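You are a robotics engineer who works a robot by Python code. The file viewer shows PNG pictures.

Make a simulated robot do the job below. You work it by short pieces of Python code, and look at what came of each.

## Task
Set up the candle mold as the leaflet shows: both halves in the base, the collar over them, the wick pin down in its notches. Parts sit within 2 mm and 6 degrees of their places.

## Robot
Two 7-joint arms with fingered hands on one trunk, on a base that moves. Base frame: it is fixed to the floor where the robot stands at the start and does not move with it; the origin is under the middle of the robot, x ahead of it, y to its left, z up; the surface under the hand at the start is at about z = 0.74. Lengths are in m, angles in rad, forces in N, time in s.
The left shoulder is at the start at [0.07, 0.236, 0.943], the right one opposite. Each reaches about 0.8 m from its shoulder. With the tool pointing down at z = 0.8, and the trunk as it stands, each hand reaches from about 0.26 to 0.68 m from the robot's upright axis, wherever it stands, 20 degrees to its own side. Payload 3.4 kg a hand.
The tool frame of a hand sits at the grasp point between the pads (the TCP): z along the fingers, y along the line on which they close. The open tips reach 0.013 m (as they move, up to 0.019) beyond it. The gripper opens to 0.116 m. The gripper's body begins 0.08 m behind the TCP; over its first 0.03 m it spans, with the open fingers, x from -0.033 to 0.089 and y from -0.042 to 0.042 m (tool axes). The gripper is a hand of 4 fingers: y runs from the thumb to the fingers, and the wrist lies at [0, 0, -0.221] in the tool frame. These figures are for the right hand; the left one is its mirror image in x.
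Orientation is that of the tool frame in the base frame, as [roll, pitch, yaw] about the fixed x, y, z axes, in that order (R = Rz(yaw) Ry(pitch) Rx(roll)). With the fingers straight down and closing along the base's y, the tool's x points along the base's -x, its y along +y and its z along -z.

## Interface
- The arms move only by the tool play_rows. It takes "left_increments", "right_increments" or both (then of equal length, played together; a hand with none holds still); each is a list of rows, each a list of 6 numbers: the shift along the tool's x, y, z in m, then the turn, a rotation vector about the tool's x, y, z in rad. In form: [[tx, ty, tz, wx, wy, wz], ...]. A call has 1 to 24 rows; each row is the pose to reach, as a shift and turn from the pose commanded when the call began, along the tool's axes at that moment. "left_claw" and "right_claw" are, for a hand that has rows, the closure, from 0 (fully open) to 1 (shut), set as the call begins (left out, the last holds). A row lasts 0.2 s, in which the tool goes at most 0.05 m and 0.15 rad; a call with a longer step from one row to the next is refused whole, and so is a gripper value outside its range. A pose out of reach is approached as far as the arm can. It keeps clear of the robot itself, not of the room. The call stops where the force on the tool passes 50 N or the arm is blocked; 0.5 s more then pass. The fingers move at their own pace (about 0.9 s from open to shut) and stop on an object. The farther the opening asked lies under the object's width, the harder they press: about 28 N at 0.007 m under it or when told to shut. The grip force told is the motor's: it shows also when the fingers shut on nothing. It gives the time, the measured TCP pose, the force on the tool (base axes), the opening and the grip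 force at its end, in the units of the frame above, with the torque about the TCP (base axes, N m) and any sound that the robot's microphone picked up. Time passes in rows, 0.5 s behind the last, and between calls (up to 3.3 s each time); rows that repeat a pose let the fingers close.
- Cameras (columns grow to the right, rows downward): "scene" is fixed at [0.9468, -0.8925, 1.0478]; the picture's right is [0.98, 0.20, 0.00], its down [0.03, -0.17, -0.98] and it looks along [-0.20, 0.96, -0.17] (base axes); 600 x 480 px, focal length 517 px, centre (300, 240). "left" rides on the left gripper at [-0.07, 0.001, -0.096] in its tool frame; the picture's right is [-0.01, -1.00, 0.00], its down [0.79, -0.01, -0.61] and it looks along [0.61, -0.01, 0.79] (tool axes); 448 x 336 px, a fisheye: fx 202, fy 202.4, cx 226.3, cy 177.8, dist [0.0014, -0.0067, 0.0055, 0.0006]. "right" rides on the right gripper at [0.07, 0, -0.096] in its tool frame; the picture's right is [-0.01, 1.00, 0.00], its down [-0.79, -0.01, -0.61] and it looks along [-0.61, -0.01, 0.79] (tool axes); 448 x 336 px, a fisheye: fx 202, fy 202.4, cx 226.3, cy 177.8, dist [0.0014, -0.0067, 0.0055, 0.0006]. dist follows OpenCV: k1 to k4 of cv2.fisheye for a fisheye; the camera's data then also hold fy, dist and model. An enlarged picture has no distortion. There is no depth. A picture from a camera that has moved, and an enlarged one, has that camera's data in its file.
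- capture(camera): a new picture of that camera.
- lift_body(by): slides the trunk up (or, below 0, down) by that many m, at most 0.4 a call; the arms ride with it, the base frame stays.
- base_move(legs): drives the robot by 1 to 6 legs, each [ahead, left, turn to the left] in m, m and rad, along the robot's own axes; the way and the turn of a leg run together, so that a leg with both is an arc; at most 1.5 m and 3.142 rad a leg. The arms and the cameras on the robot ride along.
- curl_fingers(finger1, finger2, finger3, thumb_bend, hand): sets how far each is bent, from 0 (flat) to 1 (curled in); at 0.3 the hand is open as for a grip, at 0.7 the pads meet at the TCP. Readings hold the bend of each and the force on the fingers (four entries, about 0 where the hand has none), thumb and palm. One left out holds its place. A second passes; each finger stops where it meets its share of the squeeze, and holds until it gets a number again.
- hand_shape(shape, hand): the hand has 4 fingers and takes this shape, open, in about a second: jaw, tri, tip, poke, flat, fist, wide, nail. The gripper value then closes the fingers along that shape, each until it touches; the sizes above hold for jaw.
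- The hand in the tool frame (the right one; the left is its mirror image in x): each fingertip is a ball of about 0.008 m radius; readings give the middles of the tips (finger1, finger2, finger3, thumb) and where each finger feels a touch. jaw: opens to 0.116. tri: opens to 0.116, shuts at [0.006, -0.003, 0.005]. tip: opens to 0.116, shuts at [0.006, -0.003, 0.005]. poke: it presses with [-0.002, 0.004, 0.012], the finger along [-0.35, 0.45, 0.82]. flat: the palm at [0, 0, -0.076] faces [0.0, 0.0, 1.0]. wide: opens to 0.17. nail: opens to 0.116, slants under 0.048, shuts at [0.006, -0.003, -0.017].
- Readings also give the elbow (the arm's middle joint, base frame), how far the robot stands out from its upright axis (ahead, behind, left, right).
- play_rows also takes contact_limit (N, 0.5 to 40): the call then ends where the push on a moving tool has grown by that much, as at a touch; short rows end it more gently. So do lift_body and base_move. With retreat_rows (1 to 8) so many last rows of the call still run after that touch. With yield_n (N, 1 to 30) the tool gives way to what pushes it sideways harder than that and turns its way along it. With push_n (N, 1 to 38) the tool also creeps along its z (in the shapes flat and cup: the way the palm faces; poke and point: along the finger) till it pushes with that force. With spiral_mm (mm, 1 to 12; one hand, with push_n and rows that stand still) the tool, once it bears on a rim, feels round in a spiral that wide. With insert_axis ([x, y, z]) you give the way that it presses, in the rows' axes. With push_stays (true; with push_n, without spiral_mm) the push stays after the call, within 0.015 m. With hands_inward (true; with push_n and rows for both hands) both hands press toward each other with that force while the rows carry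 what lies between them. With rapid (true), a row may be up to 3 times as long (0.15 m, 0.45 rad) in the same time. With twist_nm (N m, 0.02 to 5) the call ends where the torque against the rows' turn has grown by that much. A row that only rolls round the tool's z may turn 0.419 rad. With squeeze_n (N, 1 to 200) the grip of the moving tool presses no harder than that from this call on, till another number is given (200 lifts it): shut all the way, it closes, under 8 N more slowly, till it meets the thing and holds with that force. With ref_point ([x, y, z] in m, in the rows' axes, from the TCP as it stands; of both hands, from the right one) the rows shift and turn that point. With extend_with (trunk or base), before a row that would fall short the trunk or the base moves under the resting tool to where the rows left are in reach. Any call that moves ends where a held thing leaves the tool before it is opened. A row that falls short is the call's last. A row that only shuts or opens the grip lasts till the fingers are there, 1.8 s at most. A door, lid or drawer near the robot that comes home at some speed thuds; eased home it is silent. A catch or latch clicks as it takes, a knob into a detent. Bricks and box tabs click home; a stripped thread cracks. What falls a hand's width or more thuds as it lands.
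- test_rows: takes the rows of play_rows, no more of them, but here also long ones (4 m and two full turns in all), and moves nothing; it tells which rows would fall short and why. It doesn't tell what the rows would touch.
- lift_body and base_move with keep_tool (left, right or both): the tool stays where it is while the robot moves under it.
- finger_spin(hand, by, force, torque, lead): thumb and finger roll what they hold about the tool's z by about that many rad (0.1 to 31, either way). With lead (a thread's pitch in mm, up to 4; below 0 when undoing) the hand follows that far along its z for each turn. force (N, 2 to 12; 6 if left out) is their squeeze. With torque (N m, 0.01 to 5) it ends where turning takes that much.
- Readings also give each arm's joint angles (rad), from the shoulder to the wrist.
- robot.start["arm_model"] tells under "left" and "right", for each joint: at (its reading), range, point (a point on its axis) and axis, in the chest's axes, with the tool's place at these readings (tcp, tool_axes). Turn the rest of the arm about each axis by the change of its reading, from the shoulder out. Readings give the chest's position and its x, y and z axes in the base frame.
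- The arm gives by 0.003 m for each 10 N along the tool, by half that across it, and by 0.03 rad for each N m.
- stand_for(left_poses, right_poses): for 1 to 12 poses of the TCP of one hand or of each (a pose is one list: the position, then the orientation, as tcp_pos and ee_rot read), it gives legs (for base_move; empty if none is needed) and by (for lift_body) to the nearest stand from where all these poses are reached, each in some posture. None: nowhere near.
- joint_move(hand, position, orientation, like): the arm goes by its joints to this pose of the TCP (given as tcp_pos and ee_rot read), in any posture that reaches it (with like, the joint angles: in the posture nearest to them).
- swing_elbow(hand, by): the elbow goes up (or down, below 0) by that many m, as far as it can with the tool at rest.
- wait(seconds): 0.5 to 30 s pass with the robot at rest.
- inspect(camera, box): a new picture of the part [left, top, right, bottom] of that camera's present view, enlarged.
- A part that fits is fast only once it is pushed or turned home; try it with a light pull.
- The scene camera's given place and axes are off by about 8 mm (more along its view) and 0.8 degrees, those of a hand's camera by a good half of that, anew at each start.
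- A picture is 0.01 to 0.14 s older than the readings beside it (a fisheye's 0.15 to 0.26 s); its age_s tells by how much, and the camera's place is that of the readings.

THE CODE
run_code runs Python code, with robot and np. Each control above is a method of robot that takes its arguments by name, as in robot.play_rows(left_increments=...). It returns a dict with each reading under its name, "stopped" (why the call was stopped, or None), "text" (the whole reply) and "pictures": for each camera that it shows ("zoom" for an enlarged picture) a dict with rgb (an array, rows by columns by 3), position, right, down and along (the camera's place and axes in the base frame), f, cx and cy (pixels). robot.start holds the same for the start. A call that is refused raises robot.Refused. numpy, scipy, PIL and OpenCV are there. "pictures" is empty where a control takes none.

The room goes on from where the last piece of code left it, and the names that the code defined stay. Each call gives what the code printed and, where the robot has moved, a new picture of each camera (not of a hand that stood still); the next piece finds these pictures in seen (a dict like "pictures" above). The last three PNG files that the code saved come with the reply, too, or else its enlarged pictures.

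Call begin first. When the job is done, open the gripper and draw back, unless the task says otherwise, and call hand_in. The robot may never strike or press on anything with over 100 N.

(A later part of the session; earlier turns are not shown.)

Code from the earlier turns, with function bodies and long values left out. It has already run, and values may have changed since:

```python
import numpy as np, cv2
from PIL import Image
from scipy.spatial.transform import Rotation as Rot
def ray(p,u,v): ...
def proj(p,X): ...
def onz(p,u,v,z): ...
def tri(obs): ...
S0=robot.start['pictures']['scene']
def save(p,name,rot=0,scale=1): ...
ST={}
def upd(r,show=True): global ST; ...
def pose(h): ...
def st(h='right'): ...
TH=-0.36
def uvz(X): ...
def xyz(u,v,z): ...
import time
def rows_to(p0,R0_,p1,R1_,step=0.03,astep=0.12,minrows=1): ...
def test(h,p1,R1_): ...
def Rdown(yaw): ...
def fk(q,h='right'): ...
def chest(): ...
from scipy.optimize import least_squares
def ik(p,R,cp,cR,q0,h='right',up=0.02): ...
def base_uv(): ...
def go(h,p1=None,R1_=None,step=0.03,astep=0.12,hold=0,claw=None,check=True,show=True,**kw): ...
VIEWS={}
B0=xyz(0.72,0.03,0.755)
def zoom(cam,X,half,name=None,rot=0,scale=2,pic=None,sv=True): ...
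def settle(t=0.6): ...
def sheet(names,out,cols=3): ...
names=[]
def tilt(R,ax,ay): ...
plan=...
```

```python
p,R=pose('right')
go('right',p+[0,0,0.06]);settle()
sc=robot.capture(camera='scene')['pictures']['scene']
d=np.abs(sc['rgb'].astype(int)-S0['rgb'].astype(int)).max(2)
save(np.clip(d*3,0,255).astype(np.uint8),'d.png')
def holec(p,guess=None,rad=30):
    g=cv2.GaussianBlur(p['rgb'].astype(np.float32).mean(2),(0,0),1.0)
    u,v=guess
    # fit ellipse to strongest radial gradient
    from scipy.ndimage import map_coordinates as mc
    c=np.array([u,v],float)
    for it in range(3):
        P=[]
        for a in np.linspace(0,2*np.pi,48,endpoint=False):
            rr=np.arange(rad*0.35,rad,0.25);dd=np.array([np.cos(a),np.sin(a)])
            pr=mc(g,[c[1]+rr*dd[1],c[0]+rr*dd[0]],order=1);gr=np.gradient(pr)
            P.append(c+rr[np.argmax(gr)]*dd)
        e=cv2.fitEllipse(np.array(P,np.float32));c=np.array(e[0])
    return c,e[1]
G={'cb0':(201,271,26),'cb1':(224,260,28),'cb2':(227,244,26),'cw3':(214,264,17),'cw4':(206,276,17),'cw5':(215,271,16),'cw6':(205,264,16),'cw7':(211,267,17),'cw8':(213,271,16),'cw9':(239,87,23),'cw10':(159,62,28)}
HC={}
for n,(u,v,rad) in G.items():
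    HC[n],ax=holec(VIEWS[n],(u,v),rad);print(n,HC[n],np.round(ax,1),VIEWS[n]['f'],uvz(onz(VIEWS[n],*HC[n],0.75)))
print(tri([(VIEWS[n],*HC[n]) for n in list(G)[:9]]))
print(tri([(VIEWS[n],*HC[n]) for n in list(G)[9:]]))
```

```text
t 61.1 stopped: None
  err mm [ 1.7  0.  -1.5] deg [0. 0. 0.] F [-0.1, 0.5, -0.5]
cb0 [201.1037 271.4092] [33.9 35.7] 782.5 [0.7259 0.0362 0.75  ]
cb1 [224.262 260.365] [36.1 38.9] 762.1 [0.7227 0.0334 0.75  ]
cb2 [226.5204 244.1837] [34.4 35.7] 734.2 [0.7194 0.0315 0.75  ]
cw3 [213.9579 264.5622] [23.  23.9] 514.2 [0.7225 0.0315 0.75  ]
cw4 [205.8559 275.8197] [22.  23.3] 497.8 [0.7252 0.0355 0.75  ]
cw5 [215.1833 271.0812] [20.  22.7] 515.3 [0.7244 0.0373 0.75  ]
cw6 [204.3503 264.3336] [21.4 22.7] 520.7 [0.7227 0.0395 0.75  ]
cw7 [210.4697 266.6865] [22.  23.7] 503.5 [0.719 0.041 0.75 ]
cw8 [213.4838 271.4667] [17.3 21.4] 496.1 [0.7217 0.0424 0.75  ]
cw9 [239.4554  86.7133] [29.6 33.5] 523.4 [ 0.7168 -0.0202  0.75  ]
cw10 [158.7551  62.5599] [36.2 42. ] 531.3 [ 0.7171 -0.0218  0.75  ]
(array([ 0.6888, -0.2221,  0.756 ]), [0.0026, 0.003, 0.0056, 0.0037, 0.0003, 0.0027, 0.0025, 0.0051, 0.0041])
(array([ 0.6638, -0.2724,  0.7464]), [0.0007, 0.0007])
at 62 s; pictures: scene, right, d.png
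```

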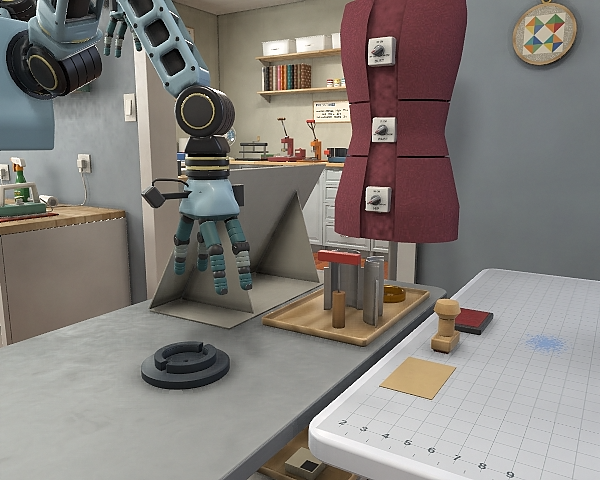

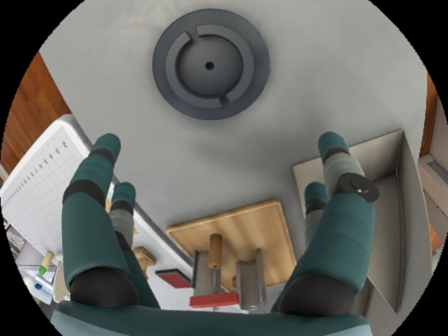

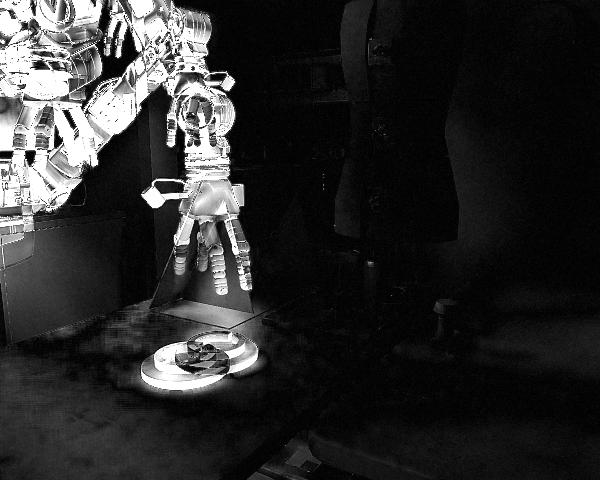

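```python
from scipy.ndimage import map_coordinates as mc
CAL={'right':np.zeros(6),'scene':np.zeros(6)}
def corr(p,c=None,dp=None):
    if c is None: c=CAL[p.get('cam','right')]
    if dp is not None: c=c+dp
    Rc=np.c_[p['right'],p['down'],p['along']]
    U,_,Vt=np.linalg.svd(Rc);Rc=U@Vt
    R2=Rc@Rot.from_rotvec(c[3:]).as_matrix()
    q=dict(p);q['position']=np.array(p['position'])+Rc@c[:3];q['right'],q['down'],q['along']=R2.T
    return q
def gray(p):
    if '_g' not in p: p['_g']=cv2.GaussianBlur(p['rgb'].astype(np.float32),(0,0),0.8)
    return p['_g']
def findedge(p,uv,nrm,rng,sign=0):
    g=gray(p);s=np.arange(-rng,rng+.01,0.25);H,W=g.shape[:2]
    out=[]
    for (u,v),n in zip(uv,nrm):
        if not(rng<u<W-1-rng and rng<v<H-1-rng): out.append((0,0));continue
        t=np.array([-n[1],n[0]])
        pr=0
        for k in(-1.5,0,1.5):
            pr=pr+np.stack([mc(g[...,c],[v+s*n[1]+k*t[1],u+s*n[0]+k*t[0]],order=1) for c in range(3)],1)/3
        gr=np.gradient(pr,axis=0)*4
        m=np.linalg.norm(gr,axis=1)/1.732 if sign==0 else sign*gr.mean(1)
        m=cv2.GaussianBlur(m[:,None].astype(np.float32),(0,0),2)[:,0]
        i=np.argmax(m); out.append((s[i],m[i] if 0<i<len(s)-1 else 0))
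    return np.array(out)
def circ(c,r,z,a): return np.c_[c[0]+r*np.cos(a),c[1]+r*np.sin(a),np.full(len(a),z)]
def overlay(p,curves,name=None,scale=2,col=(0,255,0)):
    im=cv2.resize(p['rgb'],None,fx=scale,fy=scale,interpolation=cv2.INTER_CUBIC)
    for X in curves:
        uv=(proj(p,X)+OFF)*scale+(scale-1)/2
        for u,v in uv:
            if abs(u)<1e4 and abs(v)<1e4: cv2.circle(im,(int(round(u)),int(round(v))),1 if scale>2 else 0,col,-1)
    if name: Image.fromarray(im).save(name)
    return im
OFF=0
# first: hole only
def res(x):
    out=[]
    for n in list(G)[:9]:
        out+=list((proj(corr(VIEWS[n],x[:6]),x[6:9])[0]-HC[n])/VIEWS[n]['f']*0.19/0.0007)
    return np.r_[out,x[:3]/0.005,x[3:6]/0.008]
s=least_squares(res,np.r_[np.zeros(6),0.689,-0.222,0.75],x_scale=0.001);print(s.x,s.fun.round(1))
CAL['right']=s.x[:6].copy()
c=s.x[6:9];a=np.linspace(0,2*np.pi,200)
p=corr(VIEWS['cw3'])
for uv in [(59,255),(370,245),(215,88),(215,411)]: print(np.linalg.norm((onz(p,*uv,c[2])-c)[:2]))
for A_,B_ in [((108,218),(117,114)),((134,229),(142,168)),((101,247),(158,96)),((129,250),(171,158))]:
    X,e=tri([(corr(VIEWS['cw3']),*A_),(corr(VIEWS['cb0']),*B_)]);print(X,e,np.linalg.norm((X-c)[:2]))
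save(VIEWS['cb0'],'a.png',0,2);save(VIEWS['cb8'],'b.png',0,2);save(VIEWS['cb3'],'c.png',0,2)
```

```text
[ 0.0036 -0.0013  0.0003  0.0001  0.0042  0.0008  0.6866 -0.2197  0.7518] [ 1.5 -0.1 -1.1  0.2  0.1  0.4  1.1  0.4 -0.6 -0.8 -0.2 -0.4 -0.8  0.8
 -0.7 -0.3  0.9 -0.2  0.7 -0.3  0.1  0.   0.5  0.1]
0.06166551469996605
0.060303213446051204
0.061606008724166765
0.06055862891051383
[ 0.6706 -0.2611  0.7681] [0.0047, 0.0047] 0.044421057308467085
[ 0.6742 -0.2512  0.7716] [0.0036, 0.0036] 0.03382388727480495
[ 0.6719 -0.2613  0.757 ] [0.0052, 0.0052] 0.04406152358624979
[ 0.6754 -0.2506  0.7643] [0.0033, 0.0033] 0.03287062839780014
at 62 s; pictures: a.png, b.png, c.png
```

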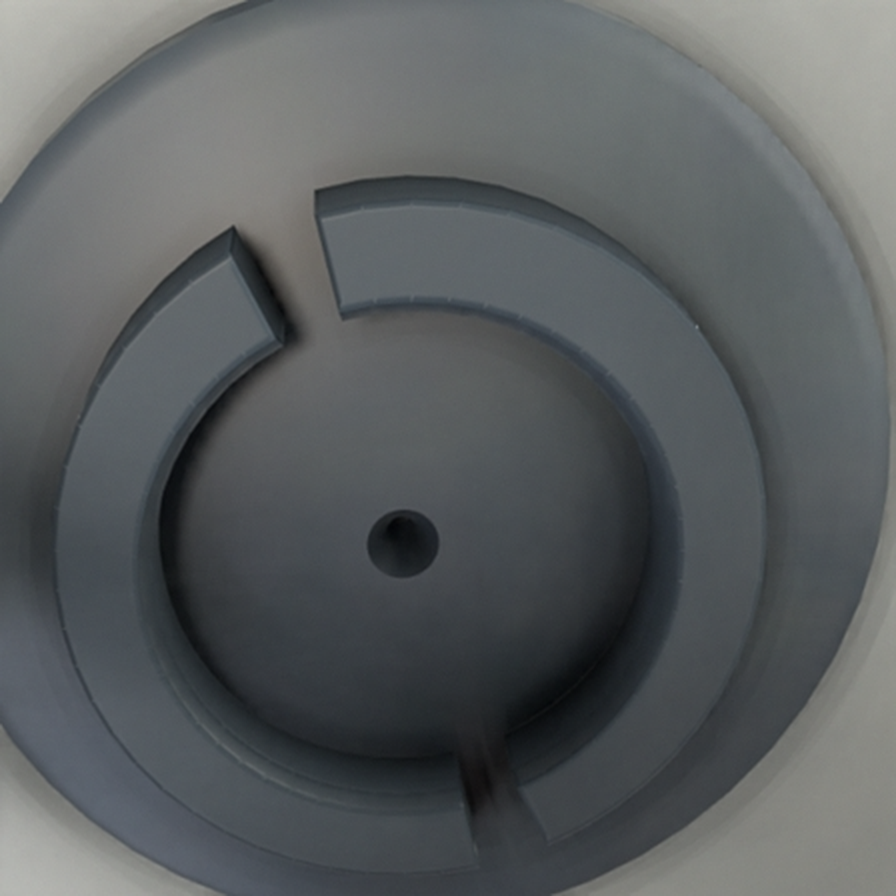

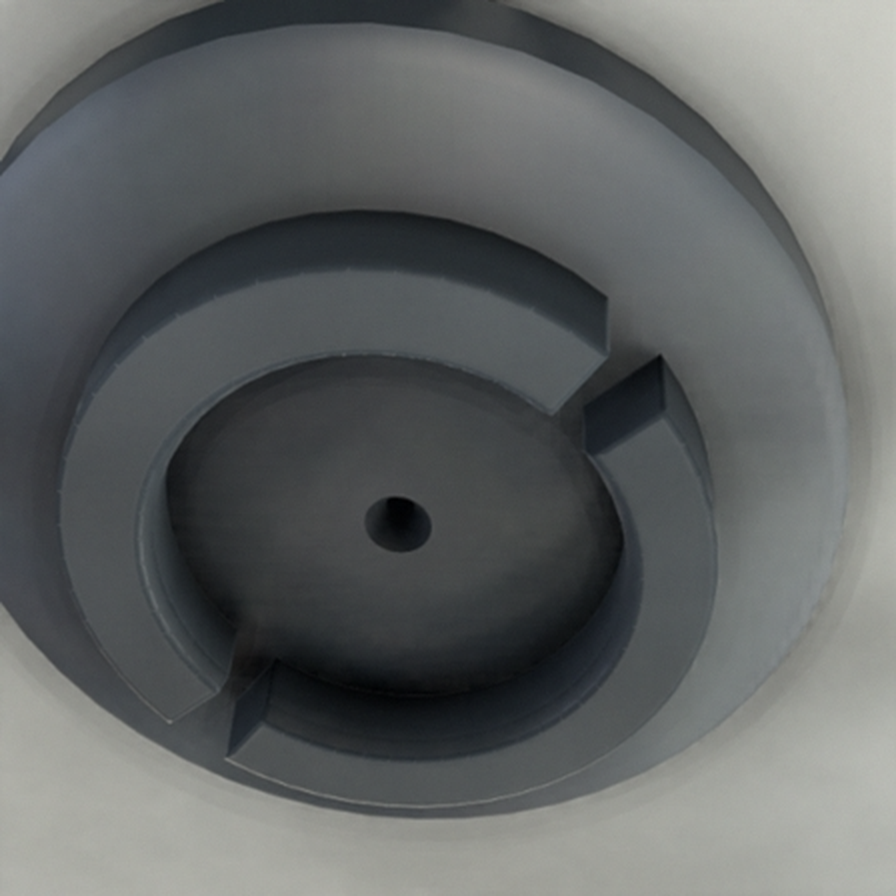

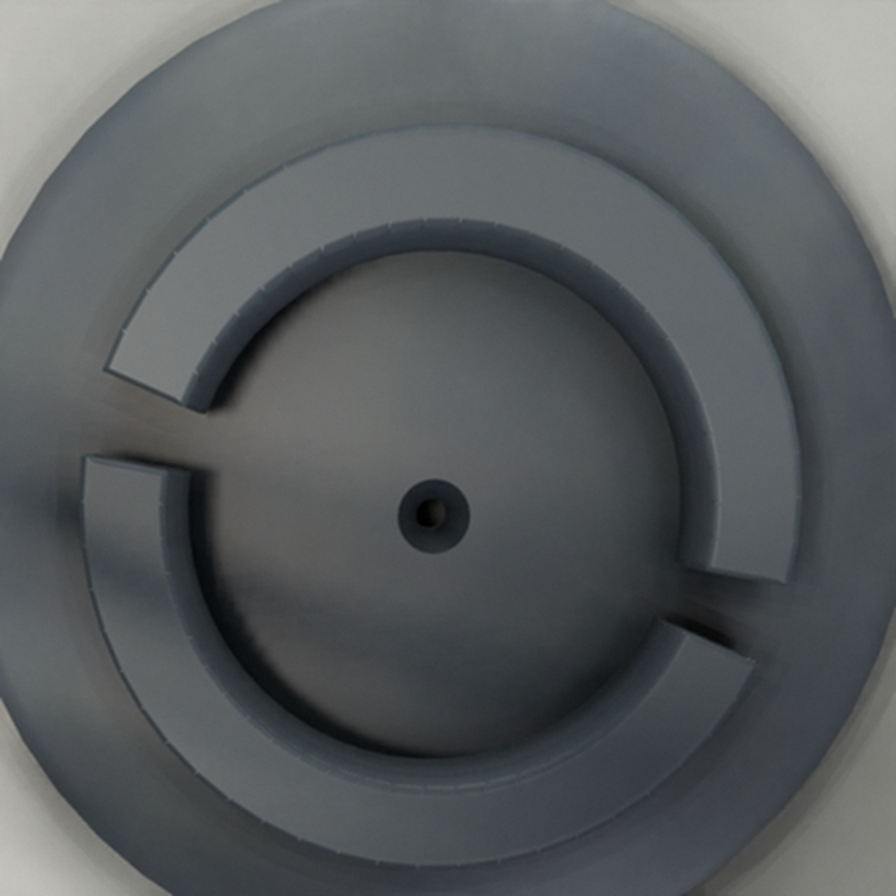

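```python
for A_,B_,C_ in [((108,370),(316,218),(666,412)),((85,457),(232,256),(606,352)),((785,581),(470,862),(228,758)),((753,660),(549,840),(168,721))]:
    for CC in [C_]:
        X,e=tri([(corr(VIEWS['cb3']),A_[0]/2,A_[1]/2),(corr(VIEWS['cb0']),B_[0]/2,B_[1]/2)]);print(X,e,np.linalg.norm((X-c)[:2]),np.degrees(np.arctan2(*(X-c)[1::-1])))
class Fit:
    """edge fit: model(params,camera position,view key)-> list of (points,tangents,sign)"""
    def __init__(s,model,P,free,views,prior={},cal=False,sig_t=0.0006,sig_r=0.0018):
        s.model,s.P,s.free,s.views,s.prior,s.cal=model,dict(P),list(free),views,prior,cal
        s.grp=sorted(set(g for n,g in views)); s.dp={g:np.zeros(6) for g in s.grp}
        s.sig=np.r_[[sig_t]*3,[sig_r]*3]; s.c=CAL['right'].copy(); s.nuis=sig_t>0
    def cam(s,n,g,c=None,dp=None):
        p=VIEWS[n]; c=(s.c if c is None else c) if p.get('cam','right')=='right' else CAL[p['cam']]
        return corr(p,c,s.dp[g] if dp is None else dp)
    def pts(s,P,n,g,pos):
        L=s.model(P,pos,g)
        return np.vstack([l[0] for l in L]),np.vstack([l[1] for l in L]),np.concatenate([l[2] for l in L])
    def run(s,rngs=(6,4,3,2),thr=1.5,verbose=True):
        for rng in rngs:
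            obs=[]
            for n,g in s.views:
                p=s.cam(n,g);X,T,vis=s.pts(s.P,n,g,p['position'])
                uv=proj(p,X);t=proj(p,X+T*1e-4)-uv;ok=np.linalg.norm(t,axis=1)>0.02*p['f']*1e-4/0.2;t/=np.linalg.norm(t,axis=1)[:,None]+1e-12;nr=np.c_[-t[:,1],t[:,0]]
                idx=np.where((vis>0)&ok)[0]
                if len(idx)==0: continue
                e=findedge(VIEWS[n],uv[idx],nr[idx],rng);k=e[:,1]>thr;idx=idx[k]
                obs.append((n,g,idx,uv[idx]+nr[idx]*e[k,:1],nr[idx],p['position']))
            nf=len(s.free)
            def unpack(x):
                P=dict(s.P);P.update(zip(s.free,x[:nf]));i=nf;c=s.c
                if s.cal: c=x[i:i+6];i+=6
                dp={g:(x[i+6*k:i+6*k+6] if s.nuis else np.zeros(6)) for k,g in enumerate(s.grp)}
                return P,c,dp
            def f(x,only=False):
                P,c,dp=unpack(x);o=[]
                for n,g,idx,uv,nr,pos in obs:
                    X=s.pts(P,n,g,pos)[0][idx]
                    if len(idx)==0: continue
                    r=((proj(s.cam(n,g,c,dp[g]),X)-uv)*nr).sum(1)
                    o.append(r if only else np.sign(r)*np.sqrt(np.log1p((r/0.7)**2))*0.7)
                if only: return np.concatenate(o)
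                if s.nuis: o+=[dp[g]/s.sig for g in s.grp]
                if s.cal: o.append(c/np.r_[[0.005]*3,[0.008]*3])
                o.append([(P[k]-m)/sd for k,(m,sd) in s.prior.items()])
                return np.concatenate(o)
            x0=np.r_[[s.P[k] for k in s.free],s.c if s.cal else [],np.concatenate([s.dp[g] for g in s.grp]) if s.nuis else []]
            sol=least_squares(f,x0,x_scale='jac',max_nfev=12,diff_step=None)
            s.P,s.c,s.dp=unpack(sol.x);r=f(sol.x,True)
        J=sol.jac;sd=np.sqrt(np.diag(np.linalg.pinv(J.T@J)));s.sd=dict(zip(s.free,sd))
        if verbose:
            print('n',len(r),'med|r|',np.median(np.abs(r)).round(2),{k:(round(float(s.P[k]),5),round(float(s.sd[k]),5)) for k in s.free})
            if s.cal: print('cal',s.c,sd[nf:nf+6])
        return s
    def show(s,n,g=None,name=None,scale=2):
        g=g or dict(s.views)[n];p=s.cam(n,g);X,T,vis=s.pts(s.P,n,g,p['position'])
        return overlay(p,[X[vis>0]],name,scale+0.001 if scale==2 else scale)
def arc(c,r,z,a,vis=None):
    X=circ(c,r,z,a);T=np.c_[-np.sin(a),np.cos(a),0*a]
    return X,T,np.ones(len(a)) if vis is None else vis(X,np.c_[np.cos(a),np.sin(a),0*a])*1.0
def seg(A,B,n=8,vis=1,m=0.12):
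    A=np.array(A);B=np.array(B);t=np.linspace(m,1-m,n)[:,None]
    return A+(B-A)*t,np.tile((B-A)/np.linalg.norm(B-A),(n,1)),np.ones(n)*vis
def base_model(P,pos,g):
    sfx=GRP.get(g,'');c=np.array([P['x'+sfx],P['y'+sfx]]);ph=P['ph'+sfx];al=P['al']
    a=np.linspace(0,2*np.pi,48,endpoint=False);b=np.linspace(0.2,np.pi-0.2,24);b=ph+np.r_[b,b+np.pi]
    fac=lambda X,N:((pos-X)*N).sum(1)/np.linalg.norm(pos-X,axis=1)
    L=[arc(c,P['Rd'],P['z1'],a,lambda X,N:fac(X,N)<-0.03),arc(c,P['Rd'],P['z0'],a,lambda X,N:fac(X,N)>0.12),
       arc(c,P['Rh'],P['z1'],a[::3]),arc(c,P['Ro'],P['z2'],b,lambda X,N:(fac(X,N)<-0.03)|(fac(X,N)>0.2)),arc(c,P['Rt'],P['z2'],b,lambda X,N:fac(X,N)<-0.03),
       arc(c,P['Ro'],P['z1'],b,lambda X,N:fac(X,N)>0.2),arc(c,P['Ri'],P['z1'],b,lambda X,N:fac(X,N)<-0.25)]
    for k in (0,np.pi):
        for sg in(-1,1):
            t=np.array([ph+k+sg*al]);L.append(seg(circ(c,P['Rt'],P['z2'],t)[0],circ(c,P['Ro'],P['z2'],t)[0],6))
    return L
```

```text
[ 0.6671 -0.2585  0.7657] [0.0005, 0.0005] 0.04336158160905448 -116.74443522236376
[ 0.6763 -0.262   0.7665] [0.0003, 0.0003] 0.043473578076237834 -103.69116328619029
[ 0.6994 -0.1859  0.7755] [0.0057, 0.0057] 0.03619690872991885 69.3840618749983
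[ 0.7012 -0.1813  0.7655] [0.0045, 0.0045] 0.04113741593141171 69.21108508438063
at 62 s; pictures: none, as the robot has not moved
```

```python
GRP={'9':'B','10':'B'}
P=dict(x=0.6866,y=-0.2197,ph=np.radians(69.8),xB=0.664,yB=-0.272,phB=np.radians(69.8),z0=0.74,z1=0.752,z2=0.766,Rd=0.061,Ro=0.0434,Rt=0.0325,Ri=0.030,Rh=0.0045,al=np.radians(6.5))
Xb,e=tri([(corr(VIEWS[n]),*HC[n]) for n in ['cw9','cw10']]);Xb=onz(corr(VIEWS['cw9']),*HC['cw9'],0.752);P['xB'],P['yB']=Xb[:2];print(Xb)
vs=[('cb%d'%k,str(k)) for k in range(9)]+[('cw%d'%k,str(k)) for k in range(2,11)]
t0=time.time()
FB=Fit(base_model,P,list(P),vs,cal=True).run(rngs=(7,4,2.5))
print(time.time()-t0)
print({g:(v*1000).round(1) for g,v in FB.dp.items()})
FB.show('cb0',name='a.png');FB.show('cb8',name='b.png');FB.show('cw10',name='c.png');
```

```text
[ 0.6593 -0.2707  0.752 ]
n 2551 med|r| 0.35 {'x': (0.68616, 0.00029), 'y': (-0.21979, 0.00037), 'ph': (1.21044, 0.00428), 'xB': (0.65941, 0.00064), 'yB': (-0.27034, 0.00075), 'phB': (1.23245, 0.00465), 'z0': (0.73909, 0.00127), 'z1': (0.75162, 0.00118), 'z2': (0.76483, 0.00113), 'Rd': (0.06096, 0.00074), 'Ro': (0.04251, 0.00052), 'Rt': (0.03313, 0.0004), 'Ri': (0.03161, 0.00038), 'Rh': (0.00453, 6e-05), 'al': (0.12047, 0.00047)}
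cal [ 0.0038 -0.0022  0.0018 -0.0026  0.0043 -0.0005] [0.0004 0.0008 0.0021 0.0012 0.0026 0.0034]
85.87759447097778
{'0': array([ 0.8,  0.1, -1. , -0.1,  2.3,  0.8]), '1': array([-0.5,  0.2, -0.2,  0.8, -1.3, -0.1]), '10': array([-0. ,  0.2, -0.2, -0.6, -0.7, -0.7]), '2': array([ 0. ,  0. ,  0.2,  0.2, -0.7, -0.7]), '3': array([ 0.6,  0.3, -0.4,  1.4,  1.1, -0.2]), '4': array([-0.4, -0.4,  0.4,  1. , -0.3, -0.5]), '5': array([-0.2, -0.3,  0.3,  0.3,  2. ,  0.6]), '6': array([-0.5,  0.1,  1.2, -2.2, -0.6,  1. ]), '7': array([-0.3,  0.1, -0.7, -0.8, -1.3, -1. ]), '8': array([ 0.5,  0.1, -0.3, -1. ,  0.2,  0.9]), '9': array([ 0.1, -0.4,  0.7,  0.9, -0.4, -0. ])}
at 62 s; pictures: a.png, b.png, c.png
```

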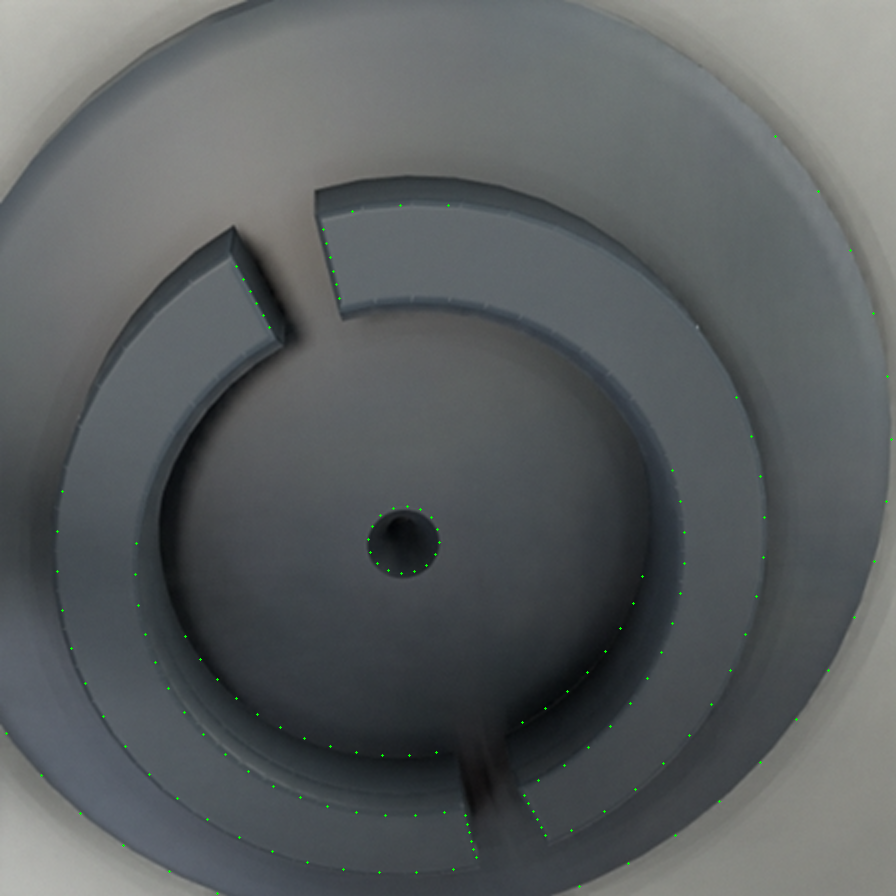

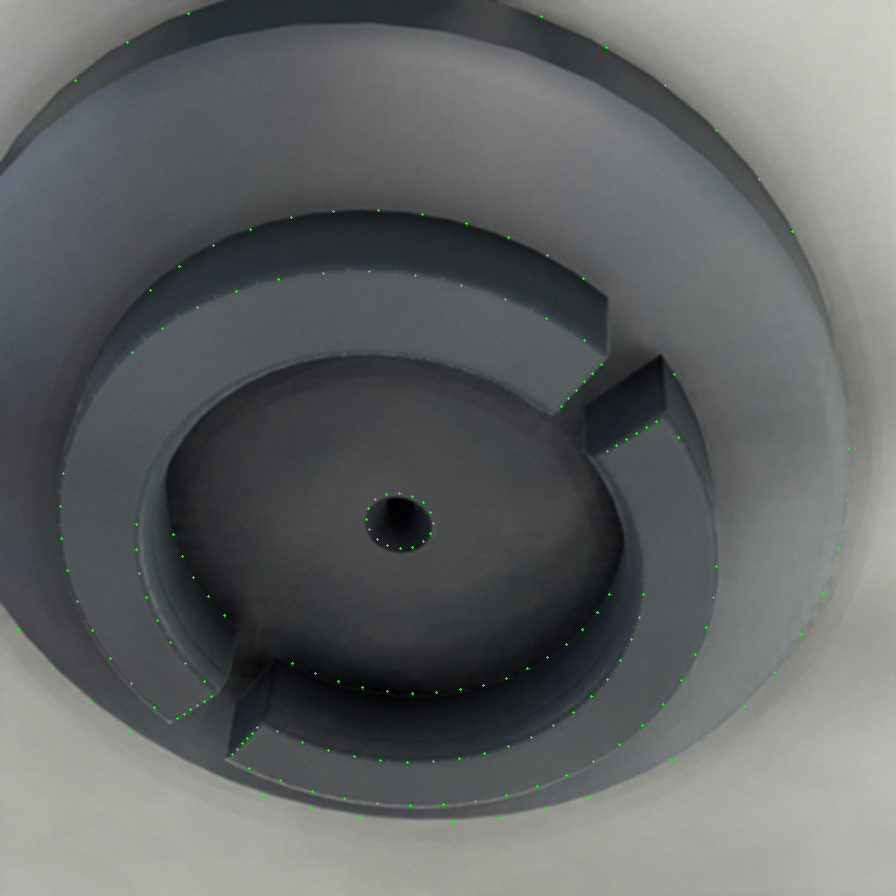

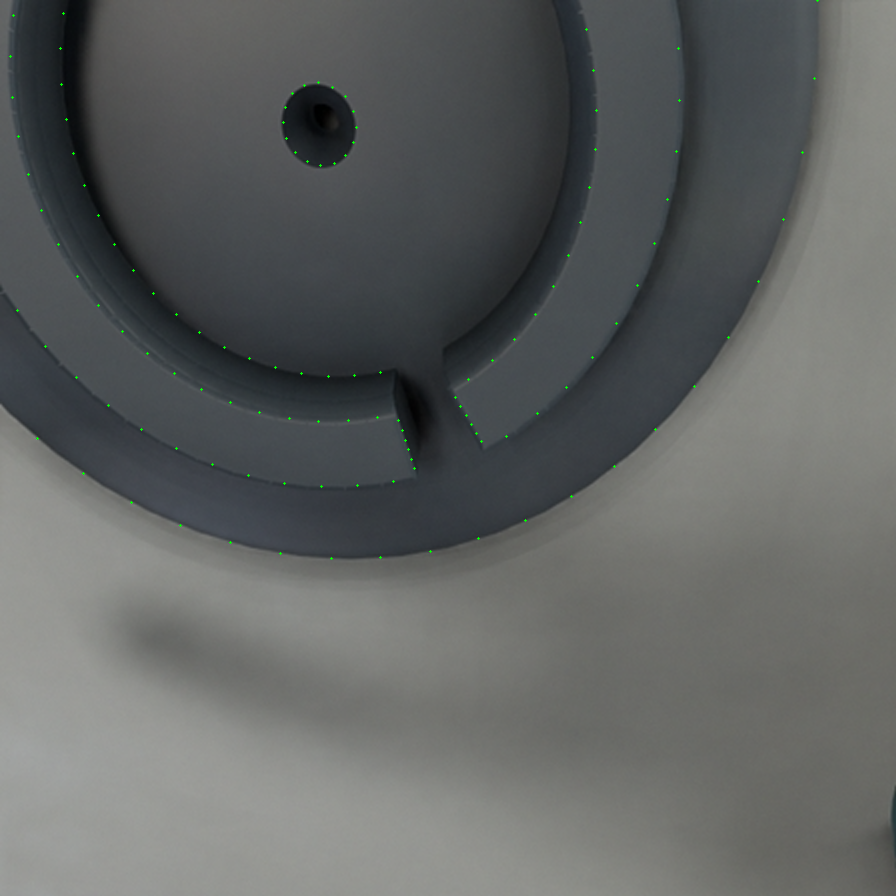

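```python
CAL['right']=FB.c.copy();BP=dict(FB.P)
go('right',xyz(0.78,0.08,0.95),Rdown(TH+1.2))
H1=xyz(0.85,0.28,0.80);H2=xyz(0.775,0.31,0.80);PN=xyz(0.81,0.22,0.82);CO=xyz(0.82,0.43,0.755)
def trayshots(tag):
    p=robot.capture(camera='right')['pictures']['right'];p['cam']='right';VIEWS['full'+tag]=p
    for n,X in [('h1',H1),('h2',H2),('pn',PN),('co',CO)]:
        zoom('right',X,48,n+tag,pic=p,sv=False)
    print(uvz(np.array(ST['right_elbow'])),ST['right_joint angles'])
go('right',xyz(0.82,0.29,0.95),Rdown(TH+1.3));settle();trayshots('a')
sheet(['h1a','h2a','pna','coa'],'s.png',2)
```

```text
t 63.2 stopped: None
  err mm [-2.  -0.1  1.6] deg [-0.14 -0.07  0.03] F [-0.2, 0.4, -0.3]
t 65.4 stopped: None
  err mm [ 0.6 -0.   0.9] deg [-0.15 -0.01 -0.14] F [0.7, -0.3, 0.3]
[0.6123 0.0927 1.288 ] [-0.005, 1.997, -0.761, 1.189, -0.815, 1.122, 1.107]
at 66 s; pictures: scene, right, s.png
```

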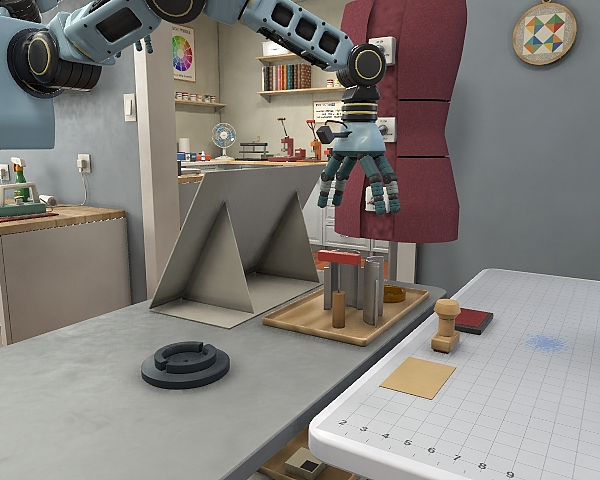

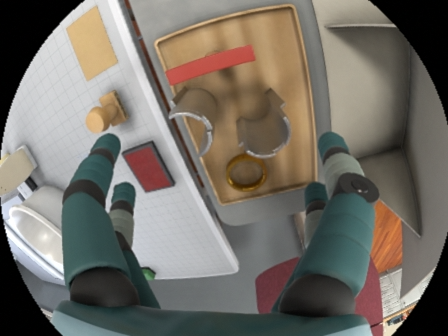

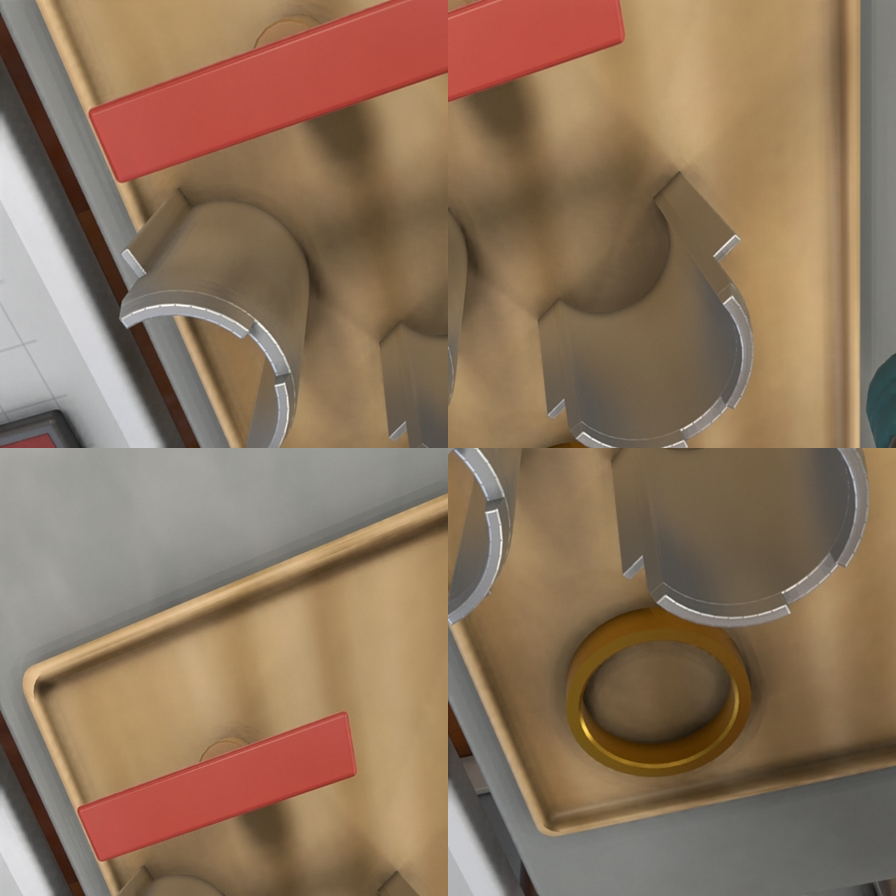

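```python
H1=xyz(0.845,0.29,0.82);H2=xyz(0.77,0.32,0.82);PN=xyz(0.81,0.225,0.84);CO=xyz(0.82,0.425,0.755)
trayshots('a')
go('right',xyz(0.82,0.30,0.95),Rdown(TH+0.2));settle();trayshots('b')
go('right',xyz(0.80,0.31,0.95),Rdown(TH+2.4));settle();trayshots('c')
go('right',xyz(0.79,0.30,0.95),Rdown(TH+3.5));settle();trayshots('d')
sheet(['h1a','h2a','pna','h1b','h2b','pnb'],'s1.png',3)
sheet(['h1c','h2c','pnc','h1d','h2d','pnd'],'s2.png',3)
sheet(['coa','cob','coc','cod'],'s3.png',2)
```

```text
[0.6123 0.0927 1.288 ] [-0.005, 1.997, -0.761, 1.189, -0.815, 1.122, 1.107]
t 69.0 stopped: None
  err mm [ 1.  -1.3  0. ] deg [0.1  0.39 0.31] F [-0.2, -0.7, -0.4]
[0.6068 0.1181 1.2972] [-0.232, 2.056, -0.691, 1.143, -0.621, 1.08, 2.121]
t 74.0 stopped: None
  err mm [-1.6  0.7 -1.9] deg [-0.04 -0.31 -0.25] F [-0.6, -0.9, 0.6]
[0.6209 0.0826 1.2786] [0.108, 1.95, -0.717, 1.271, -0.99, 1.159, 0.159]
t 77.3 stopped: None
  err mm [-0.2  1.   1.9] deg [ 0.26 -0.11  0.15] F [-0.7, -1.2, 0.7]
[0.6153 0.0664 1.2757] [0.29, 1.951, -0.84, 1.34, -1.054, 1.18, -0.911]
at 78 s; pictures: scene, right, s1.png, s2.png, s3.png
```

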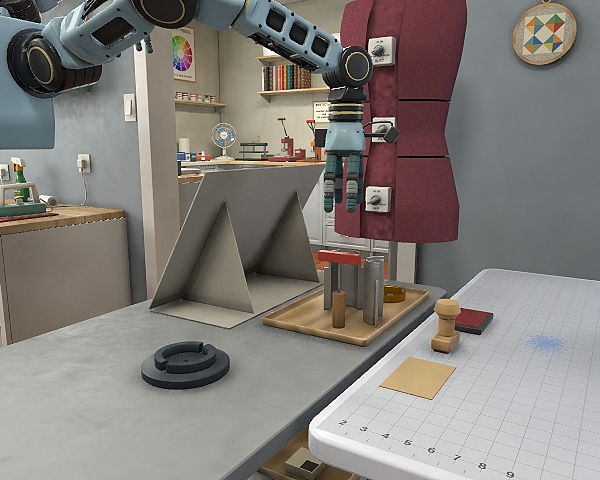

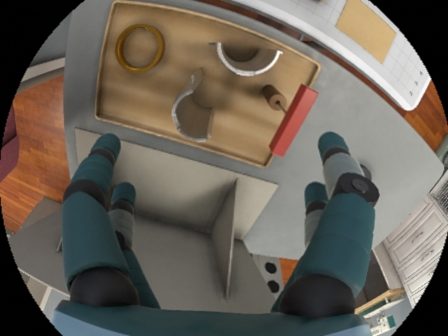

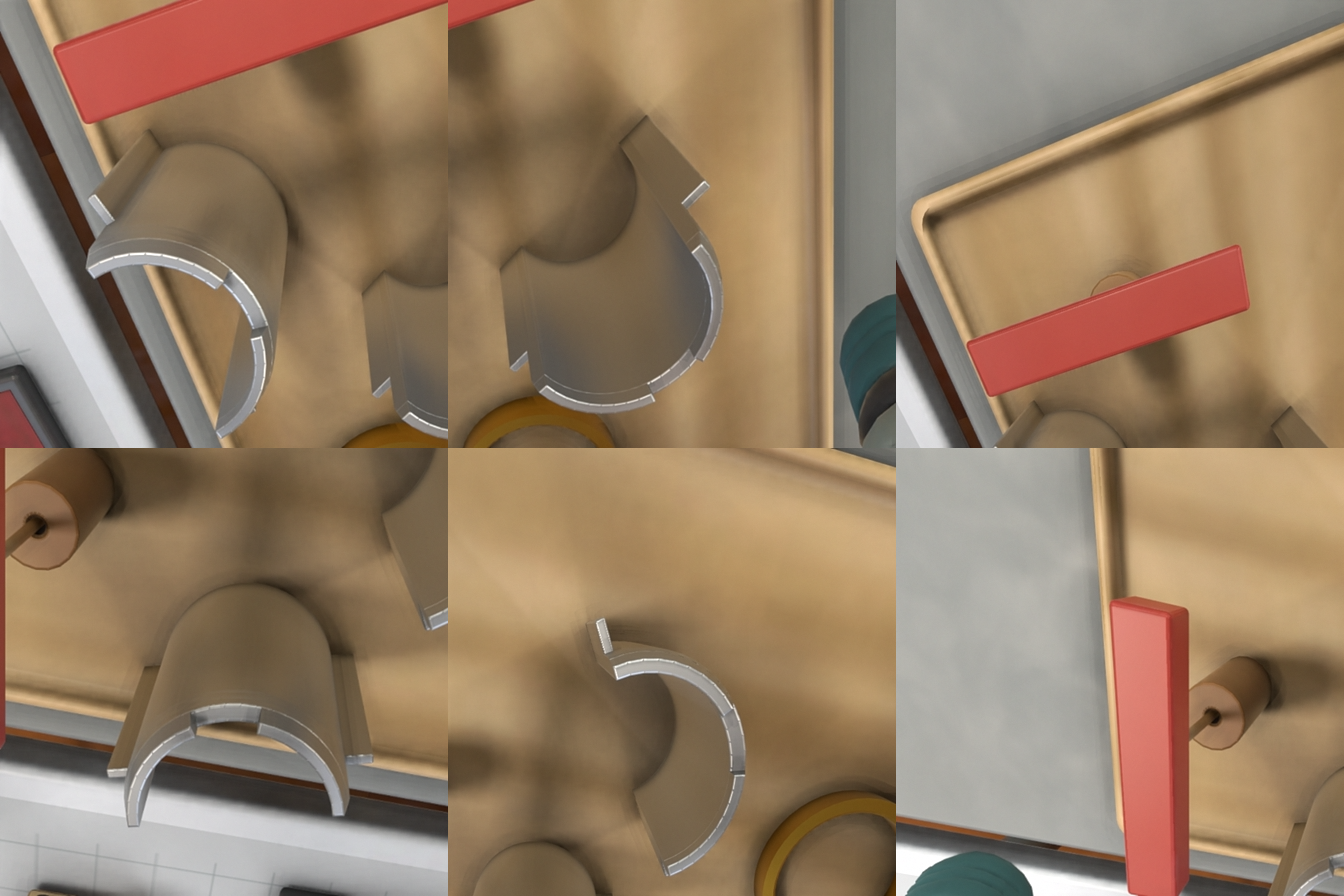

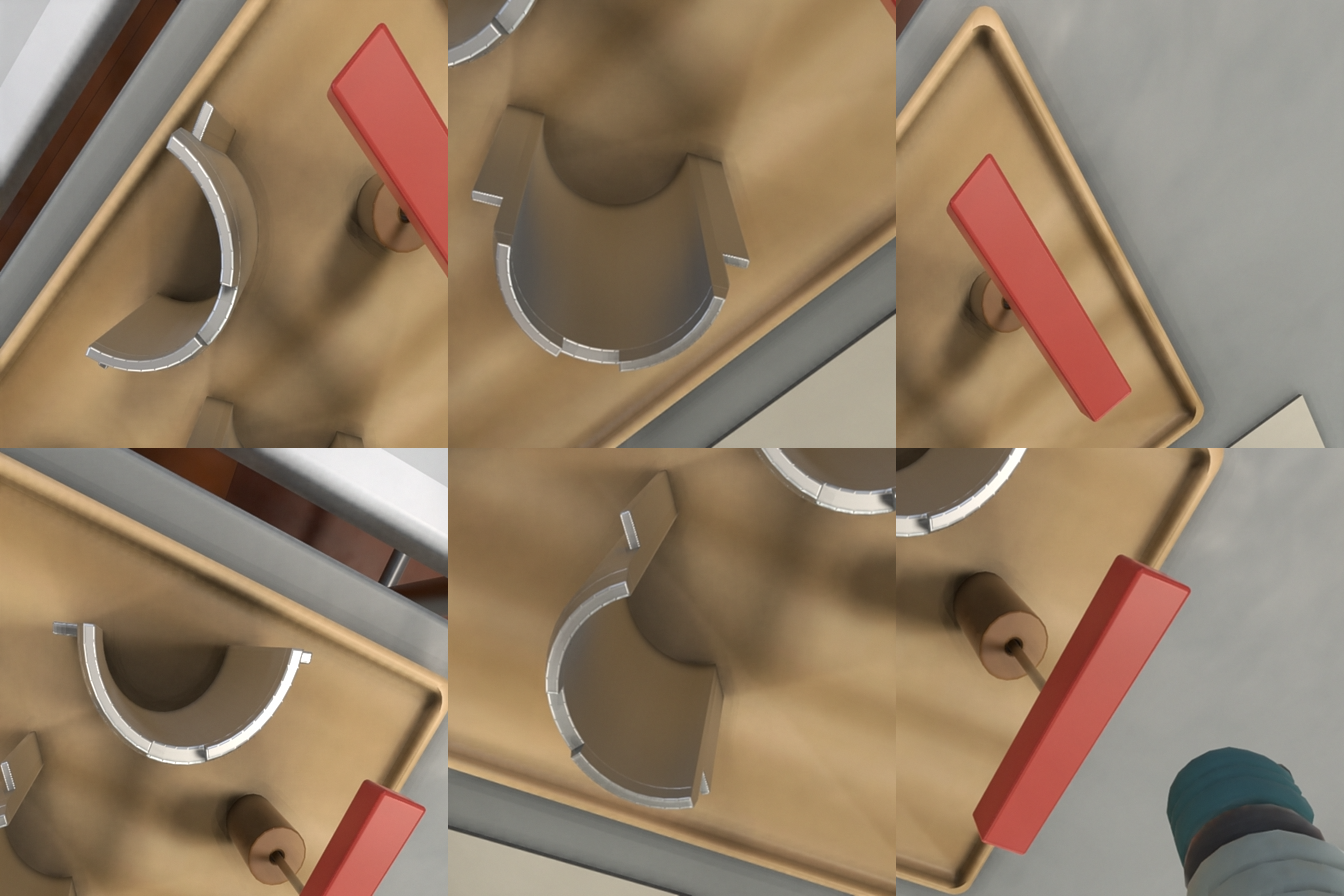

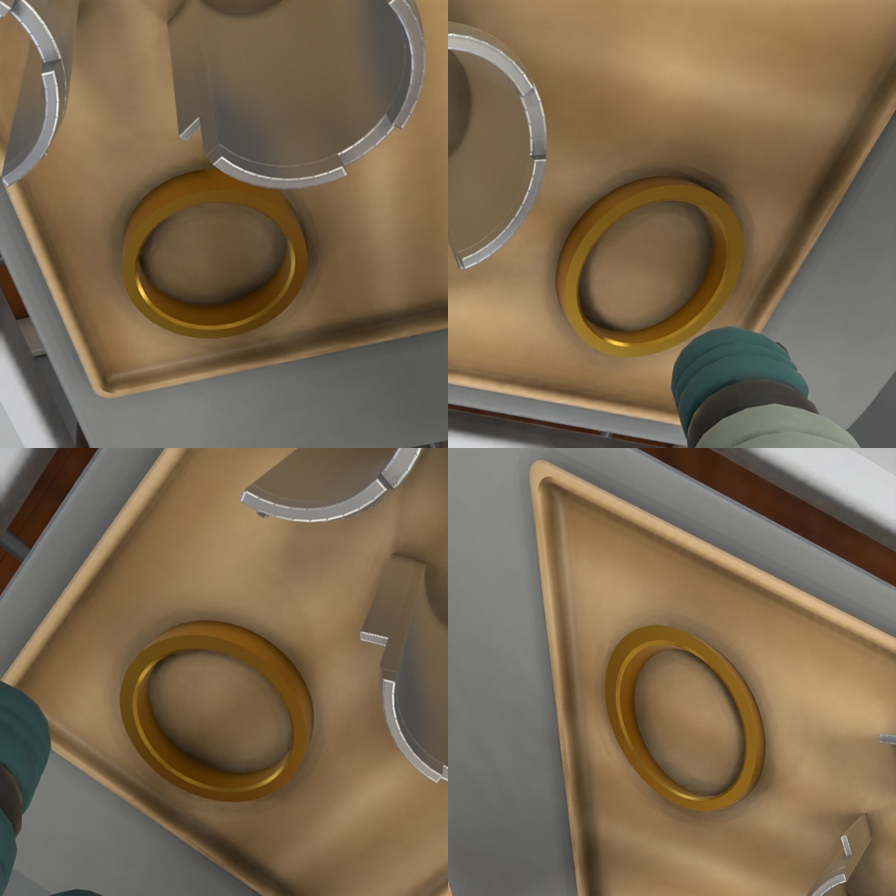

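```python
def T(*o):
    X,e=tri([(corr(VIEWS[n]),u,v) for n,u,v in o]);return X,e
pts={'h2 finL':[('h2a',62,368),('h2c',25,192)],'h2 finR':[('h2a',258,183),('h2c',300,263),('h2d',173,64)],
'h2 botL':[('h2a',53,266),('h2c',61,106)],'h2 botR':[('h2a',198,116),('h2c',273,164)],
'h2 botLin':[('h2a',77,248),('h2c',96,114)],'h2 botRin':[('h2a',173,143),('h2c',240,155)],
'h2 rimLin':[('h2a',96,386),('h2c',61,245)],'h2 rimRin':[('h2a',244,251),('h2c',265,297)],
'h2 notchL':[('h2a',206,402),('h2c',109,355)],'h2 notchR':[('h2a',258,361),('h2c',174,372)],
'h1 rimL':[('h1a',92,276),('h1b',138,378),('h1c',168,144)],'h1 rimR':[('h1a',219,433),('h1b',333,367),('h1c',93,346)],
'h1 finL':[('h1a',89,200),('h1b',108,329),('h1c',205,102)],
'pn1':[('pna',72,345),('pnc',93,155),('pnd',295,139)],'pn2':[('pna',346,246),('pnc',235,391),('pnd',130,404)],
'pn3':[('pna',93,395),('pnc',55,206),('pnd',245,117)],'pn4':[('pna',353,309),('pnc',200,421),('pnd',86,391)],
'hold':[('pnb',317,268),('pnd',117,197)]}
TP={}
for k,o in pts.items():
    TP[k],e=T(*o);print(k,TP[k],e)
```

```text
h2 finL [0.8833 0.0356 0.8212] [0.0007, 0.0007]
h2 finR [0.8336 0.0225 0.8303] [0.0275, 0.0238, 0.0508]
h2 botL [0.8828 0.0369 0.7315] [0.0005, 0.0005]
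h2 botR [0.8064 0.02   0.7372] [0.0006, 0.0006]
h2 botLin [0.8703 0.0342 0.7346] [0.0017, 0.0017]
h2 botRin [0.8185 0.0229 0.7361] [0.0007, 0.0007]
h2 rimLin [0.871  0.0321 0.8507] [0.0007, 0.0007]
h2 rimRin [0.8187 0.0234 0.8473] [0.0005, 0.0005]
h2 notchL [0.8481 0.0554 0.8508] [0.001, 0.001]
h2 notchR [0.83   0.0532 0.8494] [0.001, 0.001]
h1 rimL [ 0.913  -0.0488  0.8515] [0.0007, 0.0004, 0.0006]
h1 rimR [0.9168 0.0032 0.8538] [0.0015, 0.0004, 0.0014]
h1 finL [ 0.9109 -0.0607  0.8239] [0.001, 0.0007, 0.0008]
pn1 [ 0.8777 -0.086   0.8699] [0.0009, 0.0005, 0.0005]
pn2 [ 0.8069 -0.06    0.8696] [0.0016, 0.0009, 0.0011]
pn3 [ 0.8822 -0.0736  0.8696] [0.0004, 0.0002, 0.0005]
pn4 [ 0.8118 -0.0473  0.8699] [0.001, 0.0007, 0.0003]
hold [ 0.8453 -0.0663  0.7996] [0.0001, 0.0001]
at 78 s; pictures: none, as the robot has not moved
```

```python
z=zoom('right',[0.845,0.04,0.84],36,'z1')
z=zoom('scene',[0.865,-0.03,0.81],48,'z2',scale=2)
z=zoom('right',[0.90,-0.025,0.85],40,'z3')
```

```text
at 78 s; pictures: z1.png, z2.png, z3.png
```

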